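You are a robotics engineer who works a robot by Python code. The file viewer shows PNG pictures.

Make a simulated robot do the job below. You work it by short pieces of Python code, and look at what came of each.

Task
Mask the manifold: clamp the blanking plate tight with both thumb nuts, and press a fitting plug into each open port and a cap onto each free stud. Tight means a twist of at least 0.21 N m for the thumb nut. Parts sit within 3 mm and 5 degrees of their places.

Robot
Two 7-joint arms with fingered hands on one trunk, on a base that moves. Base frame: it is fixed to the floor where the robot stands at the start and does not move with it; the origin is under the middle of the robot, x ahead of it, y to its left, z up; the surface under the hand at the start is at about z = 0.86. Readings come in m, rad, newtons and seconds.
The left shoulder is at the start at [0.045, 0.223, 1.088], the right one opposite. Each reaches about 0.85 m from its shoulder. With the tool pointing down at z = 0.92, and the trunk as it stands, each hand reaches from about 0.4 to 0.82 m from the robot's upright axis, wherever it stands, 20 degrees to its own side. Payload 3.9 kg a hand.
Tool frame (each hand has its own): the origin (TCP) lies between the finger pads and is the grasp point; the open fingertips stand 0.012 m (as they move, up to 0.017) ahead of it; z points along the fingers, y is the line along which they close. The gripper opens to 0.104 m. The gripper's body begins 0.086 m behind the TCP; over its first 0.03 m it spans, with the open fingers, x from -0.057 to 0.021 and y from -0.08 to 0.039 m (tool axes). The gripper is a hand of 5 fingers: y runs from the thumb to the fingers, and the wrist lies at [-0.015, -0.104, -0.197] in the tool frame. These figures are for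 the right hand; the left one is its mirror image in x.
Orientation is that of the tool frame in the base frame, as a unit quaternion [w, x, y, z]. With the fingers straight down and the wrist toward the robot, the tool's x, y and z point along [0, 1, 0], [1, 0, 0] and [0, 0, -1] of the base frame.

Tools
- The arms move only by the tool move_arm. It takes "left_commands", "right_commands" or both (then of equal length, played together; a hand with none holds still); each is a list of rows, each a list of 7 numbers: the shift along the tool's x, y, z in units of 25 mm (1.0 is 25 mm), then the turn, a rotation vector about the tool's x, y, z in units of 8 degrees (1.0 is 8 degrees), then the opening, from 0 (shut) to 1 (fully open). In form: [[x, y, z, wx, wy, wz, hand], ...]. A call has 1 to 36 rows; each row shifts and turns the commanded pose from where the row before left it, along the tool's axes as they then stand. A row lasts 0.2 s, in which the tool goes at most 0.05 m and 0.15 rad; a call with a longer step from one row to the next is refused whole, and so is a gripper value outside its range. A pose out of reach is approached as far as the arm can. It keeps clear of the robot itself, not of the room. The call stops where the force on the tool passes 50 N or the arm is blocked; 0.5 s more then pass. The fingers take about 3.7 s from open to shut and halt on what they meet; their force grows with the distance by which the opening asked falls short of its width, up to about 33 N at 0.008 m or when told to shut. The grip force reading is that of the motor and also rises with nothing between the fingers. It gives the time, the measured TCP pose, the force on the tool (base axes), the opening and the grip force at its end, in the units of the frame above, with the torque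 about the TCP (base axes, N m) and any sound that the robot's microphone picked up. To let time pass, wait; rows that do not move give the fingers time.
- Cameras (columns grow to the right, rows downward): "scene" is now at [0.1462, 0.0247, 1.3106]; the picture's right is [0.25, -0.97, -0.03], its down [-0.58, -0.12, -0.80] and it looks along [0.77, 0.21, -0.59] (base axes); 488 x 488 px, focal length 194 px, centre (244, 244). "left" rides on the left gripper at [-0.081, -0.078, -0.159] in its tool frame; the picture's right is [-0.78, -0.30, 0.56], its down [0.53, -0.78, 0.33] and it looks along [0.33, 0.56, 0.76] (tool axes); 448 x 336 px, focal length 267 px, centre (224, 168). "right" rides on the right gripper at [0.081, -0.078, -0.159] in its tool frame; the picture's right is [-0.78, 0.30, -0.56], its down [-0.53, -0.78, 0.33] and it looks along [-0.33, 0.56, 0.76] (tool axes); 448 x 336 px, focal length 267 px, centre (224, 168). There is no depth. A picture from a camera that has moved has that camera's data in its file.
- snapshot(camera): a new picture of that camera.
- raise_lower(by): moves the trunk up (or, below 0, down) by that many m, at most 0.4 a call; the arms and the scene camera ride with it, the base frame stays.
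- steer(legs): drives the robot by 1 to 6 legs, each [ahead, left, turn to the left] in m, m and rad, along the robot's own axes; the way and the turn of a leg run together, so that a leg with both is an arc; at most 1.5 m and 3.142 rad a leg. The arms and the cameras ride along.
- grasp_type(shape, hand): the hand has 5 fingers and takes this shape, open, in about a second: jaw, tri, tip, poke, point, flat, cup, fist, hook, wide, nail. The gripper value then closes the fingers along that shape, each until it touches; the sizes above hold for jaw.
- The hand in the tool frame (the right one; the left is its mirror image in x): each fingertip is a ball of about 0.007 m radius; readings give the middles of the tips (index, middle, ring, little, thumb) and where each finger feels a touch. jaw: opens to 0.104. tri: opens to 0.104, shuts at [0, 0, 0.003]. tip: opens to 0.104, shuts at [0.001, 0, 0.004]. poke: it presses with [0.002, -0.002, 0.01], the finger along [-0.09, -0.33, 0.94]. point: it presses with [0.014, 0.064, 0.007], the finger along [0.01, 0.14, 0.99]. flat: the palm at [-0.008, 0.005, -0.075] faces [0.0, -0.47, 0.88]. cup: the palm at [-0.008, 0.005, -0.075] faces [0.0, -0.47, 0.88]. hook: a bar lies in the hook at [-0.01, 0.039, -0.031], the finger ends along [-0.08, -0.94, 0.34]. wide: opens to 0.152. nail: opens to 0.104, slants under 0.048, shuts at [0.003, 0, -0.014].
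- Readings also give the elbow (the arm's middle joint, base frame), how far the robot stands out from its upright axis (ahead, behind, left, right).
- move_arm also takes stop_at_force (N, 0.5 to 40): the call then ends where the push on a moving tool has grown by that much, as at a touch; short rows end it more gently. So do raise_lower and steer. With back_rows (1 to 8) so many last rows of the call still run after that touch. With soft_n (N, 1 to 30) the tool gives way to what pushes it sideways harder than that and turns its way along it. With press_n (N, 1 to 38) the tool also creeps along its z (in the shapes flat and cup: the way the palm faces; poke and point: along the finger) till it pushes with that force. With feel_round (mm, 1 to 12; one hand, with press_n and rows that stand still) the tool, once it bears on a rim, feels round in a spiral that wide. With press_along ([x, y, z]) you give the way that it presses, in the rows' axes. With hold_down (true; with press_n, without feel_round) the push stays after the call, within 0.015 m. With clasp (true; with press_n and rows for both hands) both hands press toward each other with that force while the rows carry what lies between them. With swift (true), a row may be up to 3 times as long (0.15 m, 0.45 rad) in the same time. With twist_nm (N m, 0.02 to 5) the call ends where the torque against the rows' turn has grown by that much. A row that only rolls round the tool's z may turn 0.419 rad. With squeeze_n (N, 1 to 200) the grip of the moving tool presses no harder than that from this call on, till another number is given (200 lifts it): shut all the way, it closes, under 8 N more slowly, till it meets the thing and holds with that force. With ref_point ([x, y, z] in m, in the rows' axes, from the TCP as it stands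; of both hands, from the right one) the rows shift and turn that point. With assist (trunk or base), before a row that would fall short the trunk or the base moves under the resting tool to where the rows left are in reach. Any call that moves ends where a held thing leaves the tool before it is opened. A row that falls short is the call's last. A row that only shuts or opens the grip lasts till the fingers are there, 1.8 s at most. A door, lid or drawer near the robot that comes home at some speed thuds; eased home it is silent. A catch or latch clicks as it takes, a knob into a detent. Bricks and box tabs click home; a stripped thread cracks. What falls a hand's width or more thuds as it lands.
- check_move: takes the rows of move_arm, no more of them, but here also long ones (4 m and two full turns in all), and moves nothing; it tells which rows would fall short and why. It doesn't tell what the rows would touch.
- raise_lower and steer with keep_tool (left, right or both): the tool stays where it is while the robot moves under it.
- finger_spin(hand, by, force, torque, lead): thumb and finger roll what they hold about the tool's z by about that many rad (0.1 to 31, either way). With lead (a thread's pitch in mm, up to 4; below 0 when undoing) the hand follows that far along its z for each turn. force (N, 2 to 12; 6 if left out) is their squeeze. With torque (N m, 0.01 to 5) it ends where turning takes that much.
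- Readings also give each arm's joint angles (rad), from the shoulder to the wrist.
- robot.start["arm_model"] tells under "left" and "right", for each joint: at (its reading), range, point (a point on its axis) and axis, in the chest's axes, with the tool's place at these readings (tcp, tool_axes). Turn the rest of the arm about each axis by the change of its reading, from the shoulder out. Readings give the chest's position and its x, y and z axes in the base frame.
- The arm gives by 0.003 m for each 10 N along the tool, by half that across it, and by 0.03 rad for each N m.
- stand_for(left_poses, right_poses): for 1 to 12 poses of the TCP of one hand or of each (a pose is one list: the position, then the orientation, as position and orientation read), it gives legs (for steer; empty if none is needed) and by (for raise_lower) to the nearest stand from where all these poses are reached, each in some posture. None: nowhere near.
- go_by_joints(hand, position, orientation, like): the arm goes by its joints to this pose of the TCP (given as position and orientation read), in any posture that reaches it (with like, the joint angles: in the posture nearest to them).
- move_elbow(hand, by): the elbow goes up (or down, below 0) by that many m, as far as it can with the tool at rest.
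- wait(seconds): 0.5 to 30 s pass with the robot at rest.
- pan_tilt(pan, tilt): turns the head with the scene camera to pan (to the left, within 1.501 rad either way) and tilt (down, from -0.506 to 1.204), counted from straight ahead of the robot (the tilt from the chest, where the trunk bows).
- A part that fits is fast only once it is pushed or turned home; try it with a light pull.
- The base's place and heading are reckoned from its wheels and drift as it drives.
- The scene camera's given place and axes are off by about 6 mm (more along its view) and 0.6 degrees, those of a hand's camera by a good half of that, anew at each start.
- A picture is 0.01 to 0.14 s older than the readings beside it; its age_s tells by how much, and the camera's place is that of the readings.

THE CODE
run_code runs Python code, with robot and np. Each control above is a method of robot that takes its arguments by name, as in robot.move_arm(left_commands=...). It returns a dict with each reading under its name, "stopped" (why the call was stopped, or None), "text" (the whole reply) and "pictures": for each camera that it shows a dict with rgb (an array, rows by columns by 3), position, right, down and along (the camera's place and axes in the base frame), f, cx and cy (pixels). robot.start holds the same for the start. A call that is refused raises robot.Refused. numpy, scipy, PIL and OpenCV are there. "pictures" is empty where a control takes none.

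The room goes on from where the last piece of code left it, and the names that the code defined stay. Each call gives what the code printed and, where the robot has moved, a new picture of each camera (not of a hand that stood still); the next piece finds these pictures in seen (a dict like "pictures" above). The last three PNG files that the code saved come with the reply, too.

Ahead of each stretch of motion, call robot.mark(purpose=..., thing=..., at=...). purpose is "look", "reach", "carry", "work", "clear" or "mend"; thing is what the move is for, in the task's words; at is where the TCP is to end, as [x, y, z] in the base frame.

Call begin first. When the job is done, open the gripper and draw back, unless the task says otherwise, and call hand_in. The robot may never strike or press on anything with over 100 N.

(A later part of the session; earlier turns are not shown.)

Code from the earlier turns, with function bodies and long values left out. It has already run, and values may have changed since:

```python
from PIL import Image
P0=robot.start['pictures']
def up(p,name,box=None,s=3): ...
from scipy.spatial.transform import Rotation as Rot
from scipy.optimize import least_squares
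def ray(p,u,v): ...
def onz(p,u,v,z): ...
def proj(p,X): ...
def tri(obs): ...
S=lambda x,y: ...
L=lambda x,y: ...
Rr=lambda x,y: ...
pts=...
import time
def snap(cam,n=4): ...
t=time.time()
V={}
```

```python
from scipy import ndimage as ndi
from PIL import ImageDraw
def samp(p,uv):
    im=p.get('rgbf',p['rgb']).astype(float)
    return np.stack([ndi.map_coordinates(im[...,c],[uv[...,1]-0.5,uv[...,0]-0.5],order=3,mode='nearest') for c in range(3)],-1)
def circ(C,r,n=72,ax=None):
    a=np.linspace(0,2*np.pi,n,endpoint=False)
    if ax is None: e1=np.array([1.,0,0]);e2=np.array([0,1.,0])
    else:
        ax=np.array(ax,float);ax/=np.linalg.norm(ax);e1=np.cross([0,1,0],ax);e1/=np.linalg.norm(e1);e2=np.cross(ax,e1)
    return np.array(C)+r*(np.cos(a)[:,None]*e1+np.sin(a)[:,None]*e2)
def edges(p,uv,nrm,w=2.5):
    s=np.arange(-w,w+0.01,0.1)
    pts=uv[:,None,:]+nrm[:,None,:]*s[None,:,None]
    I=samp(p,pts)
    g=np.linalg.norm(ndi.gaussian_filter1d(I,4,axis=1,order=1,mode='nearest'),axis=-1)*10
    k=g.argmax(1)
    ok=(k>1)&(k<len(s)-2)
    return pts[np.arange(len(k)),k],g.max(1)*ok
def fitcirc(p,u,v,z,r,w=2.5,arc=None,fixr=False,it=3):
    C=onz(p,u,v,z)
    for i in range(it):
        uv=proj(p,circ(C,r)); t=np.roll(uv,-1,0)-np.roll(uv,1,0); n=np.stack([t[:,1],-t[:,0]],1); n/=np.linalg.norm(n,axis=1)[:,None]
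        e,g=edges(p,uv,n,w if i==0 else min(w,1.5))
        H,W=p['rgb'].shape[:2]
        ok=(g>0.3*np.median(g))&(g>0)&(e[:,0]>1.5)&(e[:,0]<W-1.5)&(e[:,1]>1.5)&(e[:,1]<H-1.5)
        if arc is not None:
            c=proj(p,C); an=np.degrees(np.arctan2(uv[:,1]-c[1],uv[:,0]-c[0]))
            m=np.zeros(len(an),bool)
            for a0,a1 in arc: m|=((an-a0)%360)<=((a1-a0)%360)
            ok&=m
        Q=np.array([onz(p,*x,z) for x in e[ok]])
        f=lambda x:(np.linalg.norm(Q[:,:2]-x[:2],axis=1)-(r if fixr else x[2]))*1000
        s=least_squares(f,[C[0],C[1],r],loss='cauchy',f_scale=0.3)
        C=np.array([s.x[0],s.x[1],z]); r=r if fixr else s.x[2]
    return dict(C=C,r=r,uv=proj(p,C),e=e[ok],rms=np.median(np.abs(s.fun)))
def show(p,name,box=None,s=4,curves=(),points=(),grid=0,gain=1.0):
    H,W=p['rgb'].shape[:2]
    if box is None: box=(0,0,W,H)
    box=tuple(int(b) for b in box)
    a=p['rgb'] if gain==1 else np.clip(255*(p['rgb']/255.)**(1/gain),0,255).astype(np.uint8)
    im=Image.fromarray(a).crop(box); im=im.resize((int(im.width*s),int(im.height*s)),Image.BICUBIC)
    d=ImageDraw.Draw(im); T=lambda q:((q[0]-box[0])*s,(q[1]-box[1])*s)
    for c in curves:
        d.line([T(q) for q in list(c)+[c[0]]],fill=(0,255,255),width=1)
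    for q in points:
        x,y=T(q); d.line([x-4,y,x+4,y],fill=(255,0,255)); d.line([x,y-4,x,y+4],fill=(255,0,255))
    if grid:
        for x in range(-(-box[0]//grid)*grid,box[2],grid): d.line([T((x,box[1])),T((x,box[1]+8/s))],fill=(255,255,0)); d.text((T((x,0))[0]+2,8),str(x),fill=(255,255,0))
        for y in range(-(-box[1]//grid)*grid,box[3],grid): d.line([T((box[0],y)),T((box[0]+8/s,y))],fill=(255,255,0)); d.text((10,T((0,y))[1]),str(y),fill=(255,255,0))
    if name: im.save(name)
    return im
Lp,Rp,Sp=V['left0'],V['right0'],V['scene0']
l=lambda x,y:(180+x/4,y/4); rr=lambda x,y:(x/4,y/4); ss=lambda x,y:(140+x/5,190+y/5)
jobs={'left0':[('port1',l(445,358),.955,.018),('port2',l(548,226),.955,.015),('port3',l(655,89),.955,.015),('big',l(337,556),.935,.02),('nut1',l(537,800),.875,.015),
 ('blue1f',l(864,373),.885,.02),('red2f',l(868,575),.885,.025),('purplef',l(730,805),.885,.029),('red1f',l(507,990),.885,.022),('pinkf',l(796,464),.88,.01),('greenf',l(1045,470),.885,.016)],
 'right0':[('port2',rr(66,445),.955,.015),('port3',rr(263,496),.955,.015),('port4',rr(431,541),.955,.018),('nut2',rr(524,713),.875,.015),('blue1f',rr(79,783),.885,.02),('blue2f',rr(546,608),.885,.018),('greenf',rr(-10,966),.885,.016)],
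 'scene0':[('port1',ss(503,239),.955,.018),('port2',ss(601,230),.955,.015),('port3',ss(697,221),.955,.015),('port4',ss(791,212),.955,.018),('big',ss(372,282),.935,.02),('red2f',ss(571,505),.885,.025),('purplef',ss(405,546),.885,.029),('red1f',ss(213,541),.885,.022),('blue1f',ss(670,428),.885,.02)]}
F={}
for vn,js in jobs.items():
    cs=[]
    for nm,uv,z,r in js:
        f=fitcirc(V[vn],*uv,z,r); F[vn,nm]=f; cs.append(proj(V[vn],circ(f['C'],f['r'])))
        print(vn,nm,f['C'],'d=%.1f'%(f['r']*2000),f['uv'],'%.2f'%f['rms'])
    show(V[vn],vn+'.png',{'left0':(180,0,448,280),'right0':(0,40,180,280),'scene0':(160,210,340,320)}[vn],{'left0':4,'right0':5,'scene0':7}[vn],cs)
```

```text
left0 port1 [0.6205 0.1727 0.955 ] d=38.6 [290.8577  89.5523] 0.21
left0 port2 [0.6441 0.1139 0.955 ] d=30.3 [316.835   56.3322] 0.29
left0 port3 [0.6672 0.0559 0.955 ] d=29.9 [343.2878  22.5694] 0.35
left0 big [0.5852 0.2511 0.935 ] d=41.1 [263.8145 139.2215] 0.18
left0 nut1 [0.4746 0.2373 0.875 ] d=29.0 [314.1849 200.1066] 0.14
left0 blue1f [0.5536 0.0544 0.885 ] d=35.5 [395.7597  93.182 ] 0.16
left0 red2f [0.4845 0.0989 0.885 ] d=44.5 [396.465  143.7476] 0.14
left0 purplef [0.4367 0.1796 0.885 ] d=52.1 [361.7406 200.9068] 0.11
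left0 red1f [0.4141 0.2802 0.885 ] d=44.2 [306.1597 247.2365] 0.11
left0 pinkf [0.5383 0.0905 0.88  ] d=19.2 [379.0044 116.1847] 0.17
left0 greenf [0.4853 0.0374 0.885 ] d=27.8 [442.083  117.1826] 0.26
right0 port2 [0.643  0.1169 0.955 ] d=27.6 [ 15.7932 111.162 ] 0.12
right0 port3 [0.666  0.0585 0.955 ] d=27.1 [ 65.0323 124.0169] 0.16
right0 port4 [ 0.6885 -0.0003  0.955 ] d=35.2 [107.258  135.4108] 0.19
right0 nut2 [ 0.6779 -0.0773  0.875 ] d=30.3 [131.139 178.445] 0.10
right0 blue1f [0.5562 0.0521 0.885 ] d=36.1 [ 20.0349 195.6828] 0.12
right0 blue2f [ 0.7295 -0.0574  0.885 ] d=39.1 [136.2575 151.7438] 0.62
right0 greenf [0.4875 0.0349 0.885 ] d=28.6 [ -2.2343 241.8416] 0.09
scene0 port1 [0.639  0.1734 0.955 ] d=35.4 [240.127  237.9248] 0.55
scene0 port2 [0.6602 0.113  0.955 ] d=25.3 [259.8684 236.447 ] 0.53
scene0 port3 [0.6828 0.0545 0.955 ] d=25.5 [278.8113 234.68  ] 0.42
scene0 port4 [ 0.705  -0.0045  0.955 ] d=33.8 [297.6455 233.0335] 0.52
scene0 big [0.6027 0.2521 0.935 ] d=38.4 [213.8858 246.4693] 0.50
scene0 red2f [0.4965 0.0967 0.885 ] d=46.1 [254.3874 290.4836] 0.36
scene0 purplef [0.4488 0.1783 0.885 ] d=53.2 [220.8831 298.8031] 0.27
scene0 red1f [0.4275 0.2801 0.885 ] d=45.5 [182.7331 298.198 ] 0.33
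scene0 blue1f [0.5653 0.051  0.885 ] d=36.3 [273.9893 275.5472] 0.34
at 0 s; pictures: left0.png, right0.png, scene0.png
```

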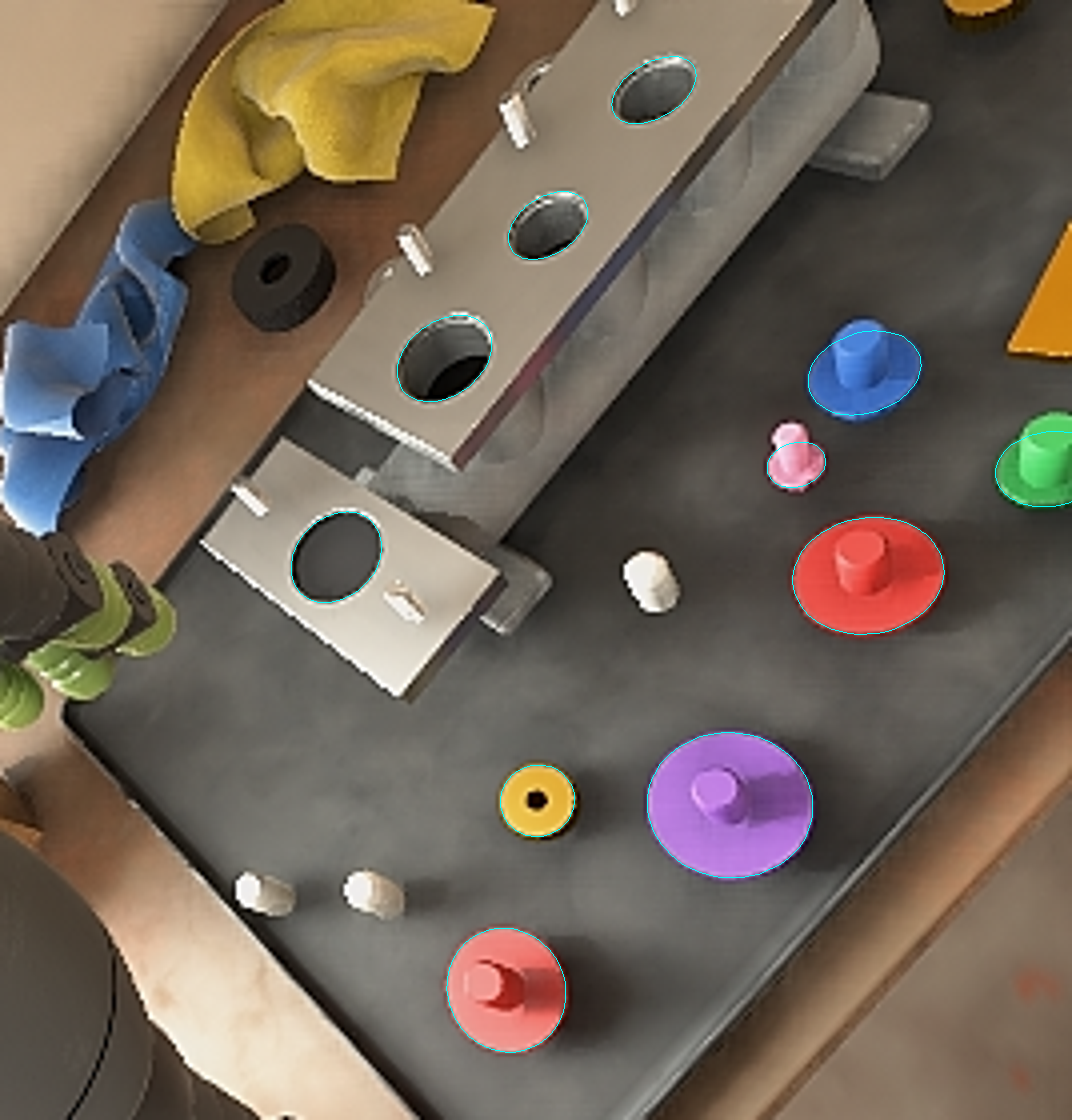

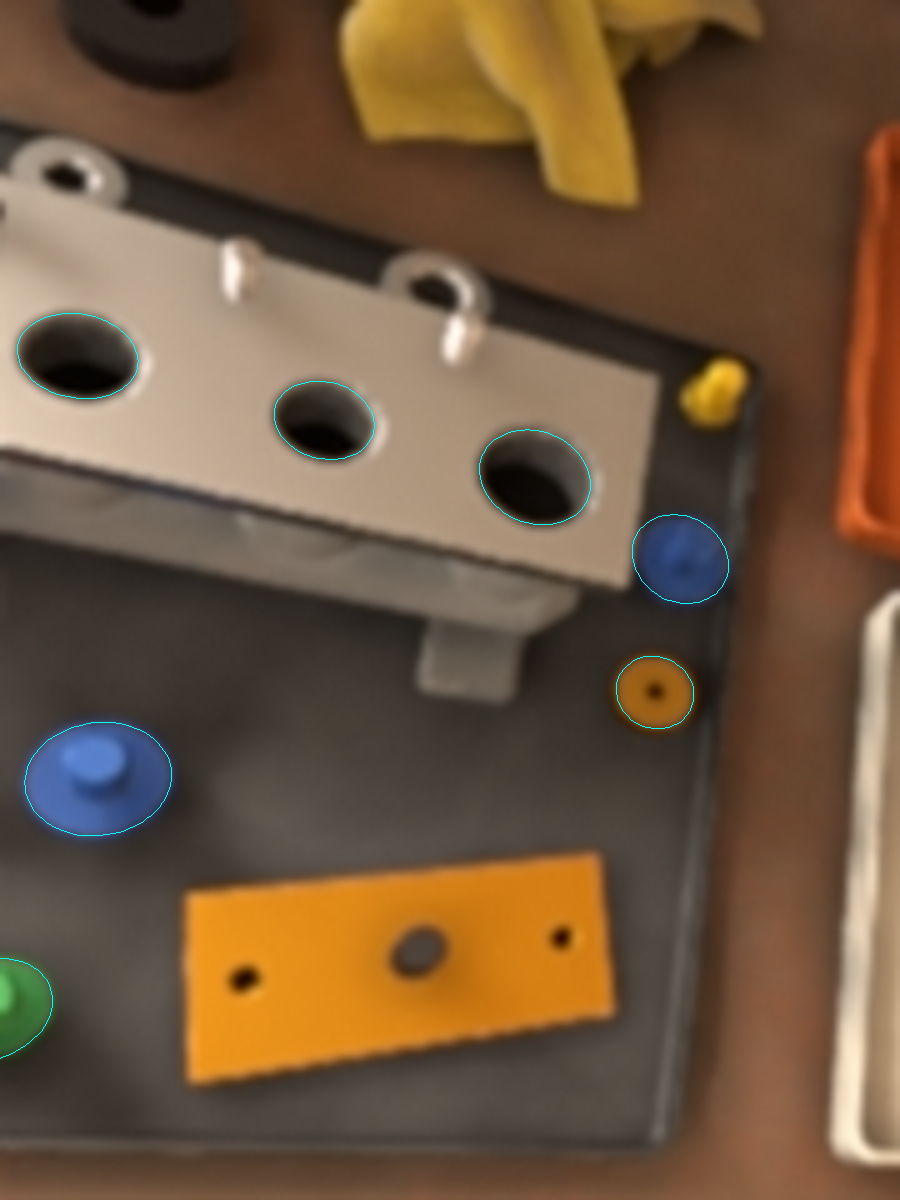

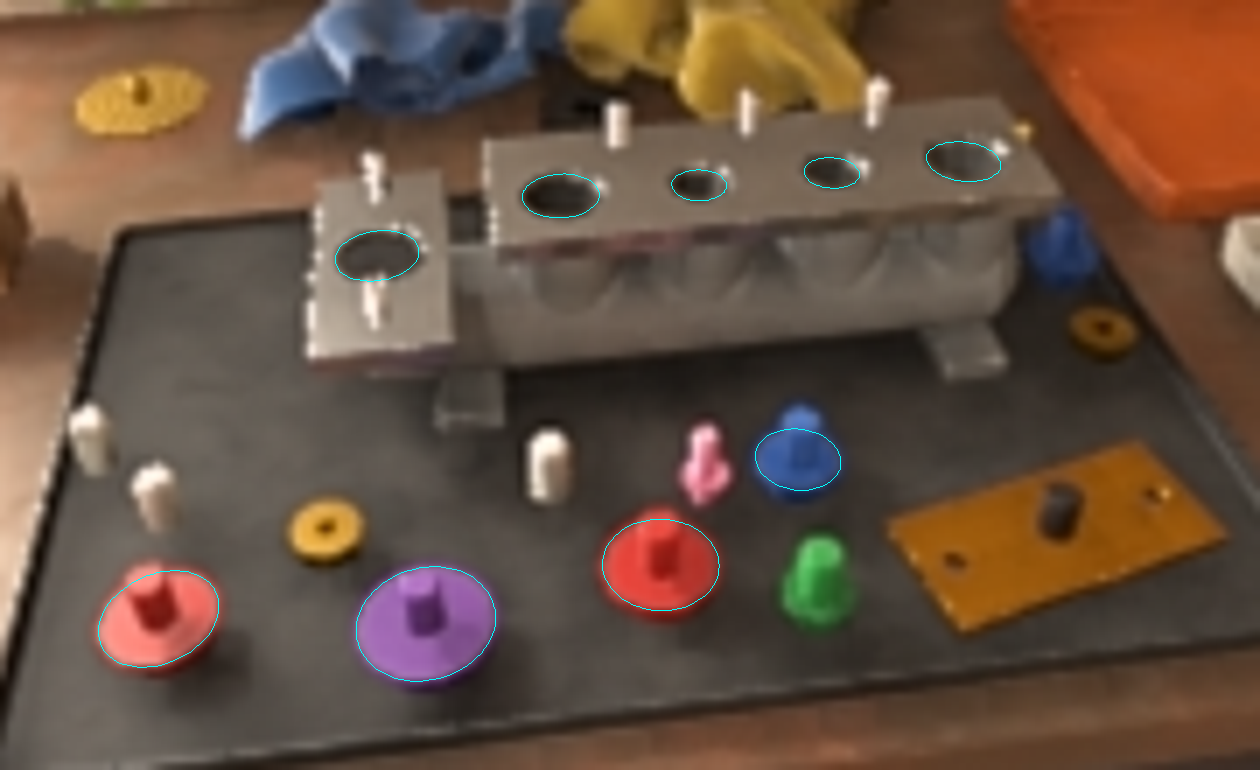

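```python
OBS={}  # (view,landmark)->(u,v,sigma)
ZG={}   # landmark -> z group
for k in ['port1','port2','port3','port4','tc1','tc2','tc3','tc4']: ZG[k]='top'
for k in ['big','pc1','pc2','pc3','pc4']: ZG[k]='pad'
for k in ['nut1','nut2']: ZG[k]='nut'
for k in ['h1','h2','c1','c2','c3','c4']: ZG[k]='plate'
for k in ['red1f','red2f']: ZG[k]='redf'
for k in ['blue1f','blue2f']: ZG[k]='bluef'
for (vn,nm),f in F.items():
    if nm in('pinkf',): continue
    OBS[vn,nm]=(*f['uv'],0.5 if ('port' in nm and vn!='left0') or nm in('greenf','blue2f') else 0.25)
for nm,o in {'h1':[('scene0',ss(782,499)),('right0',rr(196,943))],'h2':[('scene0',ss(926,454)),('right0',rr(450,910))],
 'c1':[('scene0',ss(735,474)),('right0',rr(148,875)),('left0',l(1008,350))],'c2':[('scene0',ss(914,416)),('right0',rr(480,843))],
 'c3':[('scene0',ss(976,481)),('right0',rr(492,970))],'c4':[('scene0',ss(789,549)),('right0',rr(153,1027))],
 'tc1':[('scene0',ss(447,201)),('left0',l(309,380))],'tc2':[('scene0',ss(451,277)),('left0',l(457,461))],
 'tc3':[('scene0',ss(858,241)),('right0',rr(503,630))],'tc4':[('scene0',ss(812,169)),('right0',rr(528,461))],
 'pc1':[('scene0',ss(327,229)),('left0',l(202,541))],'pc2':[('scene0',ss(416,223)),('left0',l(284,437))],
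 'pc3':[('scene0',ss(423,345)),('left0',l(501,571))],'pc4':[('scene0',ss(320,354)),('left0',l(400,696))],
 'nut1':[('scene0',ss(333,476))],'nut2':[('scene0',ss(888,335))]}.items():
    for vn,uv in o: OBS[vn,nm]=(*uv,0.45)
MNT={c:np.zeros(6) for c in ['scene','left','right']}
def Rcam(p):
    M=np.stack([p['right'],p['down'],p['along']],1); U,_,Vt=np.linalg.svd(M); return U@Vt
def corr(p,m=None,dv=None):
    m=MNT[p['cam']] if m is None else m
    if dv is not None: m=m+dv
    if 'R0' not in p: p['R0']=Rcam(p)
    R=p['R0']; R2=R@Rot.from_rotvec(m[3:]).as_matrix()
    q=dict(p); q['position']=np.array(p['position'])+R@m[:3]; q['right'],q['down'],q['along']=R2.T
    return q
LM={};DV={};PRI={}  # PRI: (landmark,axis)->(value,sigma)
EXTRA=[]
def ba(verbose=True,sv=(0.0003,0.0012)):
    views=sorted({v for v,_ in OBS}); lms=sorted({n for _,n in OBS}); zg=sorted({ZG.get(n,n) for n in lms}); cams=list(MNT)
    for n in lms:
        if n not in LM:
            o=[(corr(V[v]),*OBS[v,m][:2]) for v,m in OBS if m==n]
            same=[LM[k][2] for k in LM if ZG.get(k,k)==ZG.get(n,n)]
            LM[n]=onz(*o[0],same[0]) if same else (tri(o)[0] if len(o)>1 else onz(*o[0],0.89))
    x0=np.concatenate([*[MNT[c] for c in cams],*[DV.get(v,np.zeros(6)) for v in views],*[LM[n][:2] for n in lms],[np.mean([LM[n][2] for n in lms if ZG.get(n,n)==g]) for g in zg]])
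    i1=18;i2=i1+6*len(views);i3=i2+2*len(lms)
    zi=np.array([zg.index(ZG.get(n,n)) for n in lms])
    ob={v:([lms.index(n) for w,n in OBS if w==v],np.array([OBS[w,n] for w,n in OBS if w==v])) for v in views}
    def un(x): return x[:i1].reshape(3,6),x[i1:i2].reshape(-1,6),np.c_[x[i2:i3].reshape(-1,2),x[i3:][zi]]
    def f(x):
        m,dv,X=un(x); r=[]
        for j,v in enumerate(views):
            q=corr(V[v],m[cams.index(V[v]['cam'])],dv[j]); ii,o=ob[v]
            r.append(((proj(q,X[ii])-o[:,:2])/o[:,2:]).ravel())
        for j,c in enumerate(cams):
            k=1 if c=='scene' else .6
            r.append(m[j]/(k*np.array([.004,.004,.007,.007,.007,.007])))
        r.append((dv/np.array([sv[0]]*3+[sv[1]]*3)).ravel())
        r.append([(X[lms.index(n),a]-val)/s for (n,a),(val,s) in PRI.items()])
        for e in EXTRA: r.append(e(dict(zip(cams,m)),dict(zip(lms,X))))
        return np.concatenate(r)
    s=least_squares(f,x0,loss='soft_l1',f_scale=2,x_scale=1e-3)
    m,dv,X=un(s.x); sd=np.sqrt(np.diag(np.linalg.pinv(s.jac.T@s.jac))); sm,_,sX=un(sd)
    for j,c in enumerate(cams): MNT[c]=m[j]
    for j,v in enumerate(views): DV[v]=dv[j]
    for j,n in enumerate(lms): LM[n]=X[j]
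    print('cost',round(2*s.cost,1),'dof',len(s.fun)-len(x0))
    for j,c in enumerate(cams): print(c,np.round(m[j]*1000,1),'+-',np.round(sm[j]*1000,1))
    for j,n in enumerate(lms):
        if verbose is True or (verbose and n in verbose): print(n,X[j],np.round(sX[j]*1000,1))
    for (v,n),o in OBS.items():
        e=proj(corr(V[v],None,DV[v]),LM[n])-o[:2]
        if np.abs(e).max()>2.5*o[2]: print('  big resid',v,n,e)
PRI['h1',2]=(0.868,0.005)
ba()
def cv(v): return corr(V[v],None,DV.get(v))
show(Lp,'a.png',(225,95,315,185),12,grid=10)
show(Lp,'b.png',(225,120,400,270),7,grid=10)
show(Rp,'c.png',(25,100,160,270),7,grid=10,gain=1.3)
```

```text
cost 19.1 dof 53
scene [-2.4  4.8 -5.7 -4.9 -2.8 -7.8] +- [2.9 3.2 3.4 5.  4.5 3.5]
left [-0.3 -1.   0.6  1.3 -0.1 -0.5] +- [2.  2.1 2.7 3.7 3.7 3.4]
right [ 0.2 -0.2  1.9 -0.4  0.6  1.1] +- [2.2 2.  2.7 3.7 3.9 3.5]
big [0.586  0.2505 0.9365] [3.6 2.7 4.5]
blue1f [0.5587 0.0521 0.8796] [3.1 2.2 4.5]
blue2f [ 0.7333 -0.0587  0.8796] [4.6 2.9 4.5]
c1 [0.5397 0.0125 0.8713] [3.  2.3 4.5]
c2 [ 0.613  -0.0921  0.8713] [3.5 2.8 4.5]
c3 [ 0.5652 -0.1247  0.8713] [3.2 3.  4.5]
c4 [ 0.4923 -0.0213  0.8713] [2.8 2.4 4.5]
greenf [0.4894 0.0348 0.8793] [2.8 2.2 4.7]
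h1 [ 0.5252 -0.0162  0.8713] [3.  2.4 4.5]
h2 [ 0.5801 -0.096   0.8713] [3.3 2.8 4.5]
nut1 [0.4744 0.2361 0.881 ] [2.8 2.6 5. ]
nut2 [ 0.6762 -0.0777  0.881 ] [4.1 2.7 5. ]
pc1 [0.6361 0.301  0.9365] [4.2 3.3 4.5]
pc2 [0.6572 0.2455 0.9365] [4.4 2.9 4.5]
pc3 [0.5372 0.1982 0.9365] [3.2 2.4 4.5]
pc4 [0.5152 0.2533 0.9365] [3.1 2.8 4.5]
port1 [0.6193 0.1723 0.9587] [3.5 2.3 3.9]
port2 [0.6426 0.1141 0.9587] [3.6 2.2 3.9]
port3 [0.6656 0.0566 0.9587] [3.8 2.2 3.9]
port4 [ 0.6873 -0.0017  0.9587] [4.  2.4 3.9]
purplef [0.4396 0.1792 0.881 ] [2.6 2.3 4.8]
red1f [0.4168 0.2807 0.8814] [2.6 2.9 4.6]
red2f [0.4878 0.0977 0.8814] [2.8 2.1 4.6]
tc1 [0.6544 0.2207 0.9587] [3.8 2.7 3.9]
tc2 [0.5744 0.1895 0.9587] [3.2 2.4 3.9]
tc3 [ 0.67   -0.0453  0.9587] [3.8 2.5 3.9]
tc4 [ 0.7491 -0.0145  0.9587] [4.6 2.5 3.9]
at 0 s; pictures: a.png, b.png, c.png
```

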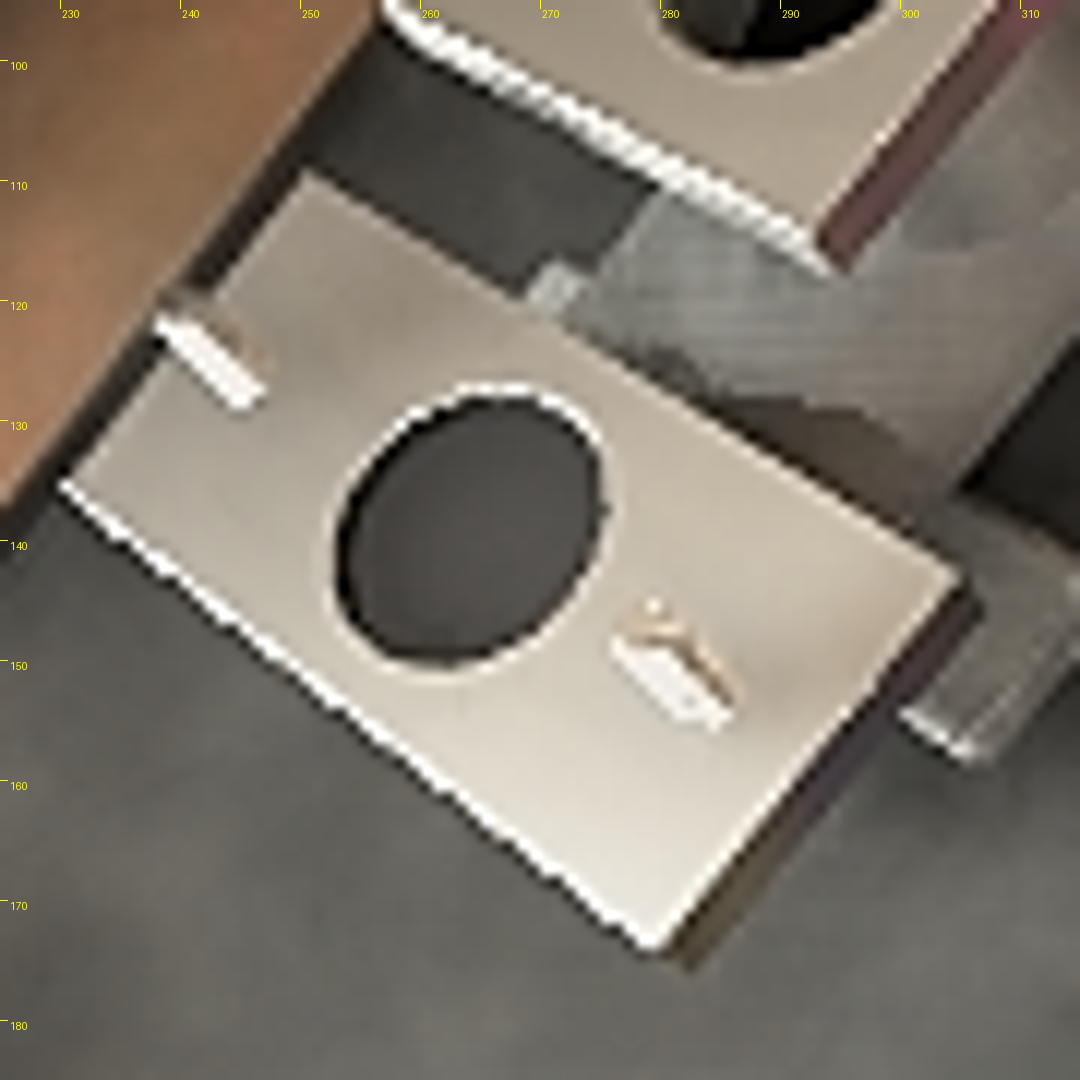

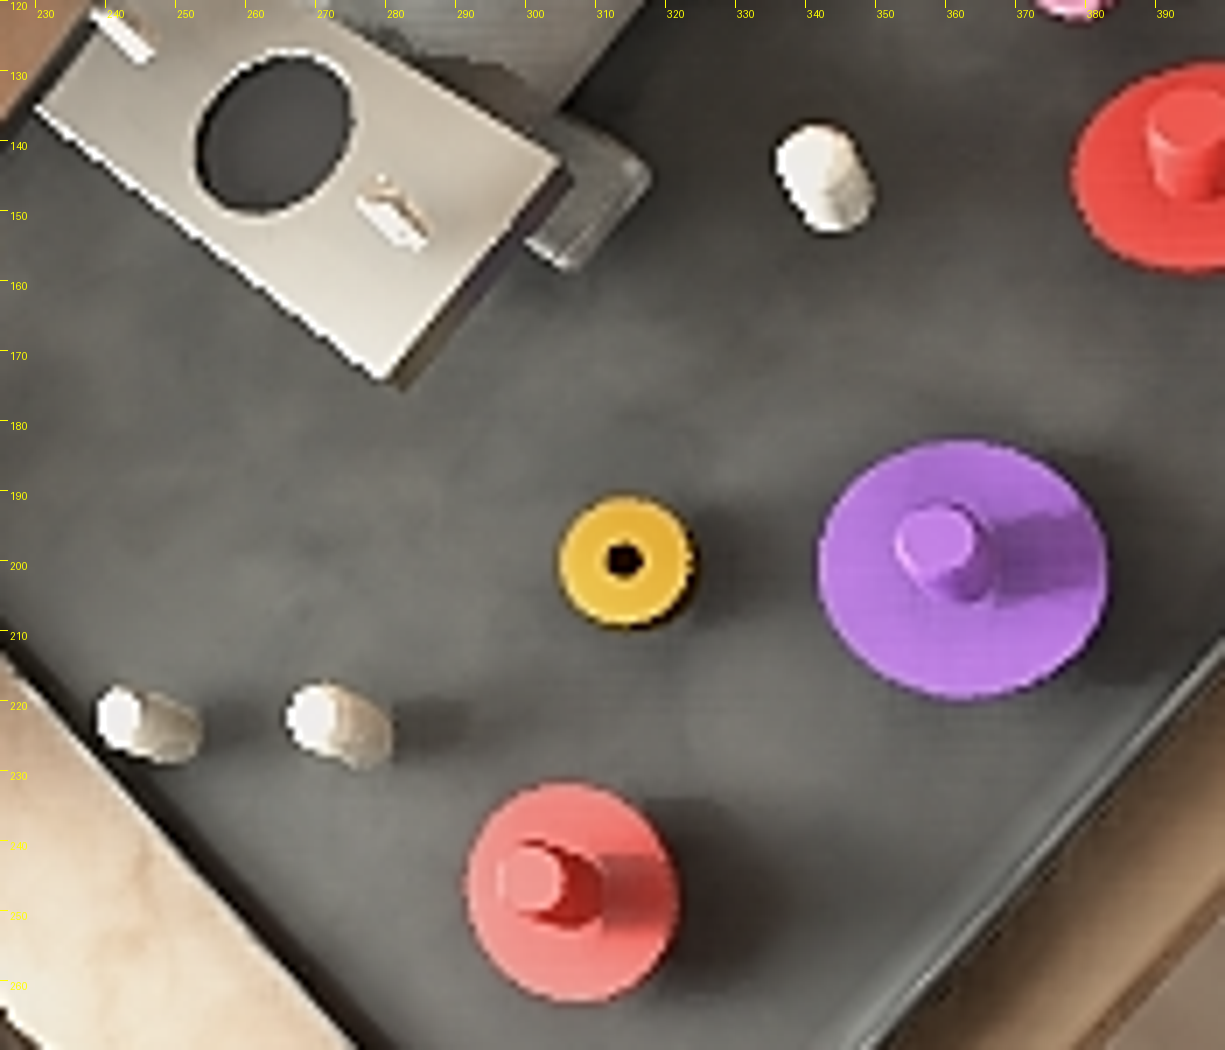

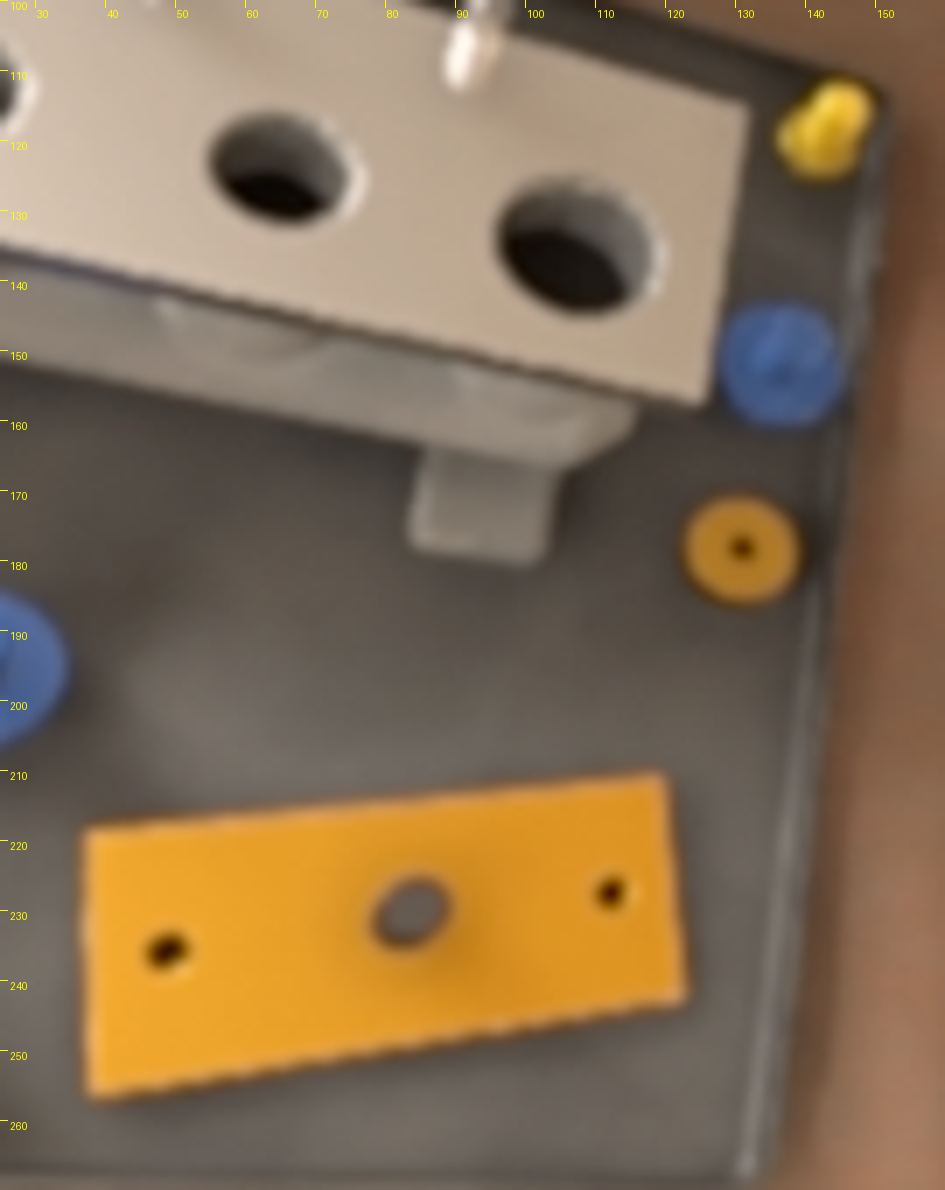

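```python
for nm,uv in {'near':(283.7,153.2),'far':(245.8,126.8)}.items(): print(nm,onz(cv('left0'),*uv,LM['big'][2]))
ST={k:v for k,v in robot.start.items() if k not in('pictures',)}
def upd(r):
    for k,v in r.items():
        if k!='pictures': ST[k]=v
    return r
def q2R(q): return Rot.from_quat([q[1],q[2],q[3],q[0]])
def R2q(R): q=R.as_quat(); return [q[3],q[0],q[1],q[2]]
RD=Rot.from_matrix(np.array([[0,1,0],[1,0,0],[0,0,-1.]]).T)
def Ry(psi): return Rot.from_euler('z',psi,degrees=True)*RD
def pose(h): return np.array(ST[h+'_position'],float),q2R(ST[h+'_orientation'])
def ypr(R): return (R*RD.inv()).as_euler('ZYX',degrees=True)
def row(p0,R0,p1,R1,g):
    return [*(R0.inv().apply(np.array(p1)-p0)/0.025),*((R0.inv()*R1).as_rotvec()/np.radians(8)),float(g)]
def rows_of(start,poses):
    p,R=start; out=[]
    for p1,R1,g in poses:
        out.append([float(x) for x in row(p,R,p1,R1,g)]); p,R=np.array(p1,float),R1
    return out
def chk(h,ps):
    r=robot.check_move(**{h+'_commands':rows_of(pose(h),[(p,Ry(a) if np.isscalar(a) else a,1) for p,a in ps])}); return r
r=chk('left',[([.5,.1,1.08],-20),([.553,-.056,.96],-40),([.553,-.056,.885],-40),([.553,-.056,1.0],-40),([.586,.25,1.0],37),([.586,.25,.95],37)]); print(r)
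print(chk('left',[([.5,.1,1.08],-20),([.676,-.078,1.0],-40),([.676,-.078,.88],-40)])['text'])
print(chk('right',[([.676,-.078,1.0],20),([.676,-.078,.88],20),([.676,-.078,1.0],20),([.541,.232,1.0],55),([.541,.232,.95],55)])['text'])
print(chk('right',[([.676,-.078,1.0],20),([.631,.268,1.0],55),([.631,.268,.95],55)])['text'])
print(chk('right',[([.733,-.059,1.0],20),([.733,-.059,.895],20)])['text'])
print(chk('left',[([.417,.28,1.0],0),([.417,.28,.895],0)])['text'])
```

```text
near [0.5424 0.2333 0.9365]
far [0.631  0.2684 0.9365]
{'stopped': None, 'text': 'left hand would fall short: row 2, 3, 4, 5 (row 2: joint 2 at its end (1 is at the shoulder); short by 0.145 m and 0.244 rad; another posture of the arm reaches the last pose; with assist the robot looks for a place from which the rows are in reach)\nleft fingertips at the last pose, as now bent (base frame): [[0.634, 0.279, 0.948], [0.625, 0.293, 0.947], [0.615, 0.307, 0.951], [0.604, 0.317, 0.97], [0.537, 0.213, 0.949]]', 'left hand would fall short': 'row 2, 3, 4, 5 (row 2: joint 2 at its end (1 is at the shoulder); short by 0.145 m and 0.244 rad; another posture of the arm reaches the last pose; with assist the robot looks for a place from which the rows are in reach)', 'left fingertips at the last pose, as now bent (base frame)': [[0.634, 0.279, 0.948], [0.625, 0.293, 0.947], [0.615, 0.307, 0.951], [0.604, 0.317, 0.97], [0.537, 0.213, 0.949]], 'pictures': {}}
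left hand would fall short: row 2, 3 (row 2: joint 2 at its end (1 is at the shoulder); short by 0.218 m and 0.279 rad; another posture of the arm reaches the last pose; with assist the robot looks for a place from which the rows are in reach)
left fingertips at the last pose, as now bent (base frame): [[0.715, -0.121, 0.878], [0.727, -0.109, 0.877], [0.738, -0.096, 0.881], [0.746, -0.083, 0.9], [0.629, -0.041, 0.879]]
every row is in reach
right fingertips at the last pose, as now bent (base frame): [[0.567, 0.281, 0.948], [0.581, 0.272, 0.947], [0.595, 0.262, 0.951], [0.606, 0.252, 0.97], [0.505, 0.182, 0.949]]
right hand would fall short: row 2, 3 (row 2: joint 7 at its end (1 is at the shoulder); short by 0.14 m and 0.244 rad; no clear posture reaches the last pose from here; it does with the base 0.071 m ahead and 0.071 to the left; it does with the tool turned by [0.436, -0.297, 0.0] rad about the base axes; with assist the robot looks for a place from which the rows are in reach)
right fingertips at the last pose, as now bent (base frame): [[0.657, 0.317, 0.948], [0.671, 0.308, 0.947], [0.685, 0.298, 0.951], [0.696, 0.288, 0.97], [0.595, 0.218, 0.949]]
every row is in reach
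right fingertips at the last pose, as now bent (base frame): [[0.783, -0.035, 0.893], [0.79, -0.051, 0.892], [0.795, -0.067, 0.896], [0.799, -0.082, 0.915], [0.675, -0.081, 0.894]]
every row is in reach
left fingertips at the last pose, as now bent (base frame): [[0.473, 0.273, 0.893], [0.474, 0.29, 0.892], [0.475, 0.307, 0.896], [0.472, 0.322, 0.915], [0.356, 0.279, 0.894]]
at 0 s; pictures: scene
```

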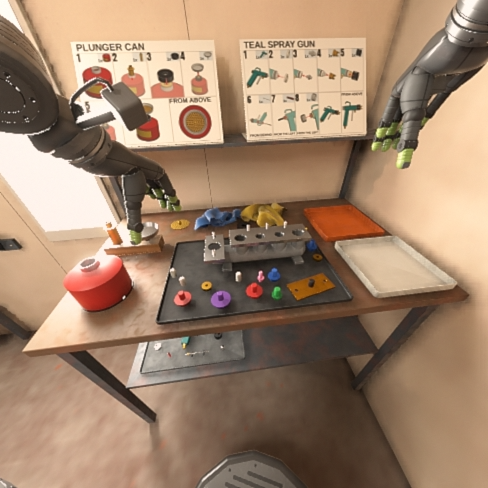

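```python
AM=robot.start['arm_model']
def rod(a,t):
    K=np.array([[0,-a[2],a[1]],[a[2],0,-a[0]],[-a[1],a[0],0]]); return np.eye(3)+np.sin(t)*K+(1-np.cos(t))*K@K
AMn={h:dict(at=np.array(m['at']),pt=np.array(m['point']),ax=np.array(m['axis'])/np.linalg.norm(m['axis'],axis=1)[:,None],tcp=np.array(m['tcp']),TA=np.array(m['tool_axes']).T,rg=np.array(m['range'])) for h,m in AM.items()}
def fk(h,q,dz=0,chest=None):
    m=AMn[h]; R=np.array(ST['chest axes']).T; t=np.array(ST['chest position'])+[0,0,dz]
    if chest is not None: R,t=chest
    J=[];A=[]
    for i in range(7):
        J.append(R@m['pt'][i]+t);A.append(R@m['ax'][i])
        Ri=rod(m['ax'][i],q[i]-m['at'][i]); t=t+R@(m['pt'][i]-Ri@m['pt'][i]); R=R@Ri
    return R@m['tcp']+t,R@m['TA'],np.array(J),np.array(A)
for h in ['left','right']:
    p,R,J,A=fk(h,ST[h+'_joint angles']); print(h,p,ST[h+'_position']); print(J)
def ik(h,p,R,q0,dz=0,it=80,chest=None):
    q=np.array(q0,float); rg=AMn[h]['rg']; Rm=R.as_matrix()
    for i in range(it):
        pp,RR,J,A=fk(h,q,dz,chest); e=np.r_[p-pp,0.3*Rot.from_matrix(Rm@RR.T).as_rotvec()]
        if np.linalg.norm(e)<1e-4: break
        Jm=np.r_[np.cross(A,pp-J).T,0.3*A.T]
        for k in range(3):
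            dq=Jm.T@np.linalg.solve(Jm@Jm.T+1e-4*np.eye(6),e)
            bad=((q<=rg[:,0]+1e-6)&(dq<0))|((q>=rg[:,1]-1e-6)&(dq>0))
            if not bad.any(): break
            Jm[:,bad]=0
        dq*=min(1,0.3/max(np.abs(dq).max(),1e-9)); q=np.clip(q+dq,rg[:,0],rg[:,1])
    return q,np.linalg.norm(e)
def marg(h,q): rg=AMn[h]['rg']; return np.minimum(q-rg[:,0],rg[:,1]-q).min()
rng=np.random.default_rng(0)
def sols(h,p,psi,n=60,dz=0,top=6):
    out=[]
    for i in range(n):
        rg=AMn[h]['rg']; q,e=ik(h,np.array(p),Ry(psi),rng.uniform(rg[:,0],rg[:,1]),dz,50)
        if e<1e-3: out.append(q)
    out.sort(key=lambda q:-marg(h,q))
    print(h,p,psi,len(out))
    for q in out[:top]: print('   ',np.round(q,2),'m %.2f'%marg(h,q),'elbow',np.round(fk(h,q,dz)[2][3],2))
    return out
for p,a in [([.553,-.056,.885],-45),([.586,.25,.955],32),([.676,-.078,.88],-30),([.474,.236,.88],0),([.631,.268,.96],0)]: sols('left',p,a,top=8)
for p,a in [([.553,-.056,.885],-20),([.586,.25,.955],57),([.676,-.078,.88],20),([.542,.233,.96],50)]: sols('right',p,a,top=8)
```

```text
left [0.398  0.2608 1.136 ] [0.3994, 0.2629, 1.1347]
[[0.045  0.1532 1.0879]
 [0.045  0.2227 1.0879]
 [0.0437 0.2974 1.1517]
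 [0.0578 0.4652 1.3087]
 [0.1387 0.4115 1.3269]
 [0.2932 0.276  1.3331]
 [0.3264 0.2759 1.2893]]
right [ 0.5313 -0.1148  1.2327] [0.5336, -0.1128, 1.231]
[[ 0.045  -0.1539  1.0879]
 [ 0.045  -0.2234  1.088 ]
 [ 0.1187 -0.2652  1.1376]
 [ 0.2951 -0.3453  1.262 ]
 [ 0.3464 -0.285   1.321 ]
 [ 0.4269 -0.1301  1.4298]
 [ 0.4599 -0.13    1.3859]]
left [0.553, -0.056, 0.885] -45 23
    [ 1.7   0.31 -1.6   1.52  1.28 -0.96  0.52] m 0.71 elbow [0.36 0.3  1.09]
    [ 1.49  0.29 -1.31  1.52  1.11 -1.16  0.43] m 0.69 elbow [0.36 0.3  1.03]
    [ 1.42  0.26 -1.21  1.52  1.04 -1.23  0.39] m 0.67 elbow [0.36 0.29 1.01]
    [ 1.4   0.26 -1.18  1.52  1.03 -1.26  0.37] m 0.66 elbow [0.35 0.29 1.  ]
    [ 1.99  0.24 -2.01  1.52  1.54 -0.65  0.59] m 0.55 elbow [0.36 0.28 1.18]
    [ 2.13  0.16 -2.22  1.52 -1.42  0.49 -2.57] m 0.35 elbow [0.35 0.26 1.21]
    [ 2.15  0.14 -2.25  1.52  1.76 -0.46  0.56] m 0.31 elbow [0.34 0.25 1.22]
    [ 1.49  0.29 -1.31  1.52 -2.03  1.16 -2.71] m 0.29 elbow [0.36 0.3  1.03]
left [0.586, 0.25, 0.955] 32 34
    [ 2.    0.75 -1.8   1.69  1.14 -1.47  1.51] m 0.53 elbow [0.29 0.43 1.16]
    [ 1.99  0.75 -1.79  1.69 -2.    1.48 -1.64] m 0.53 elbow [0.29 0.43 1.16]
    [ 1.98  0.76 -1.78  1.69 -2.01  1.48 -1.64] m 0.52 elbow [0.29 0.43 1.16]
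    [ 2.19  0.7  -2.07  1.69  1.27 -1.32  1.57] m 0.49 elbow [0.28 0.42 1.2 ]
    [ 1.86  0.77 -1.61  1.69 -2.08  1.57 -1.68] m 0.44 elbow [0.29 0.44 1.13]
    [ 1.82  0.77 -1.55  1.69 -2.11  1.6  -1.7 ] m 0.41 elbow [0.29 0.44 1.12]
    [ 2.32  0.63 -2.28  1.69 -1.77  1.19 -1.54] m 0.29 elbow [0.27 0.4  1.24]
    [ 1.6   0.74 -1.24  1.69 -2.26  1.74 -1.8 ] m 0.27 elbow [0.3  0.43 1.07]
left [0.676, -0.078, 0.88] -30 18
    [ 1.59 -0.03 -1.36  0.79  1.15 -1.03  0.33] m 0.37 elbow [0.37 0.19 1.06]
    [ 1.54 -0.05 -1.24  0.79  1.04 -1.08  0.3 ] m 0.35 elbow [0.37 0.19 1.04]
    [ 1.82 -0.05 -1.93  0.79  1.69 -0.79  0.38] m 0.35 elbow [0.37 0.19 1.12]
    [ 1.84 -0.06 -2.01  0.79  1.77 -0.76  0.37] m 0.34 elbow [0.37 0.18 1.13]
    [ 1.87 -0.07 -2.07  0.79  1.84 -0.73  0.36] m 0.33 elbow [0.37 0.18 1.13]
    [ 1.87 -0.08 -2.07  0.79 -1.29  0.73 -2.78] m 0.22 elbow [0.37 0.18 1.14]
    [ 1.87 -0.08 -2.08  0.79 -1.29  0.72 -2.78] m 0.22 elbow [0.37 0.18 1.14]
    [ 1.62 -0.03 -1.45  0.79 -1.91  0.99 -2.79] m 0.21 elbow [0.37 0.19 1.07]
left [0.474, 0.236, 0.88] 0 35
    [ 1.3   1.07 -1.14  2.19 -2.24  1.41 -2.08] m 0.33 elbow [0.21 0.5  1.03]
    [ 0.91  0.9  -0.65  2.19 -2.36  1.63 -2.28] m 0.33 elbow [0.21 0.47 0.95]
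    [ 0.87  0.87 -0.6   2.19 -2.38  1.66 -2.31] m 0.33 elbow [0.21 0.47 0.94]
    [ 1.86  1.1  -1.8   2.19 -2.17  1.19 -1.91] m 0.33 elbow [0.21 0.51 1.11]
    [ 1.29  1.07 -1.13  2.19  0.9  -1.42  1.06] m 0.33 elbow [0.21 0.5  1.03]
    [ 1.29  1.07 -1.13  2.19  0.9  -1.42  1.06] m 0.33 elbow [0.21 0.5  1.03]
    [ 0.95  0.93 -0.7   2.19  0.8  -1.6   0.89] m 0.33 elbow [0.21 0.48 0.96]
    [ 0.85  0.85 -0.57  2.19  0.75 -1.68  0.82] m 0.33 elbow [0.21 0.46 0.93]
left [0.631, 0.268, 0.96] 0 43
    [ 1.69  0.82 -1.35  1.49  1.15 -1.28  0.68] m 0.73 elbow [0.28 0.45 1.09]
    [ 1.57  0.8  -1.17  1.49  1.07 -1.36  0.64] m 0.65 elbow [0.29 0.44 1.07]
    [ 2.07  0.8  -1.93  1.49 -1.74  1.01 -2.37] m 0.63 elbow [0.27 0.45 1.17]
    [ 1.55  0.79 -1.13  1.49  1.05 -1.38  0.63] m 0.63 elbow [0.29 0.44 1.06]
    [ 1.45  0.75 -0.97  1.49  0.97 -1.45  0.58] m 0.56 elbow [0.29 0.43 1.04]
    [ 1.58  0.8  -1.18  1.49 -2.07  1.36 -2.5 ] m 0.50 elbow [0.29 0.44 1.07]
    [ 1.38  0.71 -0.83  1.49  0.9  -1.51  0.54] m 0.49 elbow [0.3  0.42 1.02]
    [ 2.18  0.77 -2.11  1.49 -1.65  0.92 -2.36] m 0.45 elbow [0.27 0.44 1.2 ]
right [0.553, -0.056, 0.885] -20 18
    [ 1.89  0.34 -1.84  1.7  -2.06  1.45 -1.37] m 0.56 elbow [ 0.35 -0.32  1.14]
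    [ 1.84  0.35 -1.78  1.7   1.05 -1.49  1.75] m 0.51 elbow [ 0.36 -0.32  1.13]
    [ 1.84  0.35 -1.77  1.7   1.05 -1.5   1.75] m 0.51 elbow [ 0.36 -0.32  1.13]
    [ 2.08  0.27 -2.08  1.7   1.24 -1.26  1.86] m 0.48 elbow [ 0.35 -0.29  1.2 ]
    [ 1.79  0.36 -1.71  1.7  -2.14  1.54 -1.42] m 0.47 elbow [ 0.36 -0.32  1.12]
    [ 1.74  0.37 -1.65  1.7  -2.18  1.58 -1.45] m 0.43 elbow [ 0.36 -0.32  1.1 ]
    [ 2.15  0.22 -2.18  1.7  -1.84  1.17 -1.25] m 0.38 elbow [ 0.34 -0.28  1.22]
    [ 2.23  0.16 -2.29  1.7  -1.77  1.07 -1.23] m 0.27 elbow [ 0.33 -0.26  1.24]
right [0.586, 0.25, 0.955] 57 0
right [0.676, -0.078, 0.88] 20 29
    [ 1.75  0.38 -1.71  1.18  1.34 -0.91  0.57] m 0.78 elbow [ 0.36 -0.33  1.1 ]
    [ 1.55  0.37 -1.34  1.18  1.09 -1.1   0.48] m 0.78 elbow [ 0.35 -0.32  1.05]
    [ 1.51  0.36 -1.27  1.18  1.04 -1.13  0.46] m 0.77 elbow [ 0.35 -0.32  1.04]
    [ 1.4   0.32 -1.05  1.18  0.9  -1.23  0.39] m 0.72 elbow [ 0.35 -0.31  1.01]
    [ 1.35  0.29 -0.95  1.18  0.83 -1.28  0.35] m 0.69 elbow [ 0.35 -0.3   0.99]
    [ 1.3   0.25 -0.83  1.18  0.74 -1.33  0.3 ] m 0.65 elbow [ 0.35 -0.29  0.98]
    [ 1.21  0.15 -0.6   1.18  0.56 -1.42  0.18] m 0.55 elbow [ 0.34 -0.26  0.95]
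    [ 1.21  0.15 -0.6   1.18  0.56 -1.42  0.17] m 0.55 elbow [ 0.34 -0.26  0.95]
right [0.542, 0.233, 0.96] 50 18
    [ 1.7  -0.25 -1.32  0.96  1.23 -1.17  0.34] m 0.15 elbow [ 0.36 -0.12  1.1 ]
    [ 2.02 -0.25 -1.87  0.96  1.84 -0.84  0.35] m 0.15 elbow [ 0.34 -0.12  1.18]
    [ 1.65 -0.26 -1.22  0.96  1.12 -1.22  0.31] m 0.14 elbow [ 0.36 -0.12  1.08]
    [ 1.64 -0.27 -1.19  0.96  1.1  -1.24  0.31] m 0.13 elbow [ 0.36 -0.12  1.08]
    [ 1.59 -0.29 -1.11  0.95 -2.13  1.28 -2.86] m 0.11 elbow [ 0.35 -0.11  1.07]
    [ 2.14 -0.3  -2.09  0.96  2.15 -0.72  0.27] m 0.10 elbow [ 0.33 -0.11  1.21]
    [ 1.54 -0.31 -1.01  0.96  0.91 -1.33  0.25] m 0.09 elbow [ 0.35 -0.11  1.05]
    [ 1.51 -0.33 -0.95  0.96  0.85 -1.36  0.22] m 0.07 elbow [ 0.35 -0.1   1.04]
at 0 s; pictures: none, as the robot has not moved
```

```python
for a in [10,30,50,70,90,110]: sols('right',[.542,.233,.95],a,n=30,top=2)
print(chk('right',[([.676,-.078,1.0],20),([.676,-.078,.88],20),([.676,-.078,1.0],20),([.541,.232,1.0],70),([.541,.232,.95],70),([.541,.232,.95],50),([.541,.232,.95],30),([.541,.232,.95],10)])['text'])
# joint path of the left arm to the hover over the plate
q0=np.array(ST['left_joint angles']); 
q1,e=ik('left',np.array([.553,-.056,.975]),Ry(-45),[1.7,0.31,-1.6,1.52,1.28,-0.96,0.52]); print(q1,e)
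for t in np.linspace(0,1,11):
    p,R,J,A=fk('left',q0+(q1-q0)*t); print(np.round(p,3),np.round(R[:,2],2),'wrist',np.round(J[5],2),'elbow',np.round(J[3],2))
```

```text
right [0.542, 0.233, 0.95] 10 10
    [ 1.81 -0.38 -1.52  0.91 -2.08  1.37 -1.98] m 0.03 elbow [ 0.34 -0.08  1.12]
    [ 1.97 -0.39 -1.79  0.91 -1.77  1.21 -1.92] m 0.01 elbow [ 0.33 -0.08  1.17]
right [0.542, 0.233, 0.95] 30 10
    [ 1.9  -0.28 -1.67  1.    1.35 -1.09  0.86] m 0.12 elbow [ 0.35 -0.11  1.15]
    [ 1.68 -0.29 -1.32  1.    0.98 -1.3   0.77] m 0.11 elbow [ 0.35 -0.11  1.09]
right [0.542, 0.233, 0.95] 50 7
    [ 1.83 -0.23 -1.58  0.96 -1.67  1.01 -2.76] m 0.17 elbow [ 0.36 -0.13  1.13]
    [ 1.86 -0.23 -1.62  0.97  1.53 -0.98  0.39] m 0.17 elbow [ 0.36 -0.13  1.14]
right [0.542, 0.233, 0.95] 70 4
    [ 2.11 -0.35 -2.24  0.81 -0.43  0.74  2.68] m 0.06 elbow [ 0.33 -0.1   1.2 ]
    [ 1.46 -0.4  -0.73  0.81  0.88 -1.39 -0.29] m 0.00 elbow [ 0.34 -0.08  1.03]
right [0.542, 0.233, 0.95] 90 5
    [ 1.73 -0.4  -1.27  0.43  1.77 -1.25 -0.79] m 0.00 elbow [ 0.34 -0.08  1.11]
    [ 1.88 -0.4  -1.87  0.43  2.46 -1.12 -0.87] m 0.00 elbow [ 0.33 -0.08  1.14]
right [0.542, 0.233, 0.95] 110 0
right hand would fall short: row 4, 5, 6 (row 4: joint 7 at its end (1 is at the shoulder); short by 0.107 m and 0.279 rad; another posture of the arm reaches the last pose; with assist the robot looks for a place from which the rows are in reach)
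right fingertips at the last pose, as now bent (base frame): [[0.594, 0.246, 0.948], [0.598, 0.23, 0.947], [0.601, 0.213, 0.951], [0.602, 0.198, 0.97], [0.48, 0.22, 0.949]]
[ 1.8412  0.299  -1.5169  1.479   1.4335 -1.0908  0.4588] 9.953188511160402e-07
[0.398 0.261 1.136] [ 0. -0. -1.] wrist [0.29 0.28 1.33] elbow [0.06 0.47 1.31]
[0.41  0.327 1.141] [ 0.08 -0.17 -0.98] wrist [0.29 0.36 1.33] elbow [0.03 0.51 1.25]
[0.424 0.373 1.122] [ 0.13 -0.33 -0.94] wrist [0.29 0.43 1.29] elbow [0.03 0.53 1.19]
[0.445 0.389 1.087] [ 0.14 -0.46 -0.88] wrist [0.31 0.47 1.25] elbow [0.04 0.55 1.13]
[0.476 0.371 1.048] [ 0.11 -0.57 -0.82] wrist [0.35 0.48 1.2 ] elbow [0.08 0.55 1.07]
[0.511 0.322 1.016] [ 0.04 -0.63 -0.78] wrist [0.4  0.45 1.16] elbow [0.13 0.53 1.04]
[0.541 0.248 0.996] [-0.05 -0.63 -0.77] wrist [0.45 0.39 1.14] elbow [0.19 0.51 1.02]
[0.559 0.161 0.986] [-0.13 -0.57 -0.81] wrist [0.49 0.31 1.13] elbow [0.25 0.47 1.02]
[0.563 0.074 0.982] [-0.17 -0.43 -0.89] wrist [0.51 0.22 1.15] elbow [0.3  0.42 1.05]
[ 0.558 -0.     0.978] [-0.13 -0.24 -0.96] wrist [0.51 0.12 1.16] elbow [0.34 0.36 1.09]
[ 0.553 -0.056  0.975] [ 0.  0. -1.] wrist [0.49 0.03 1.17] elbow [0.36 0.3  1.14]
at 0 s; pictures: scene
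```

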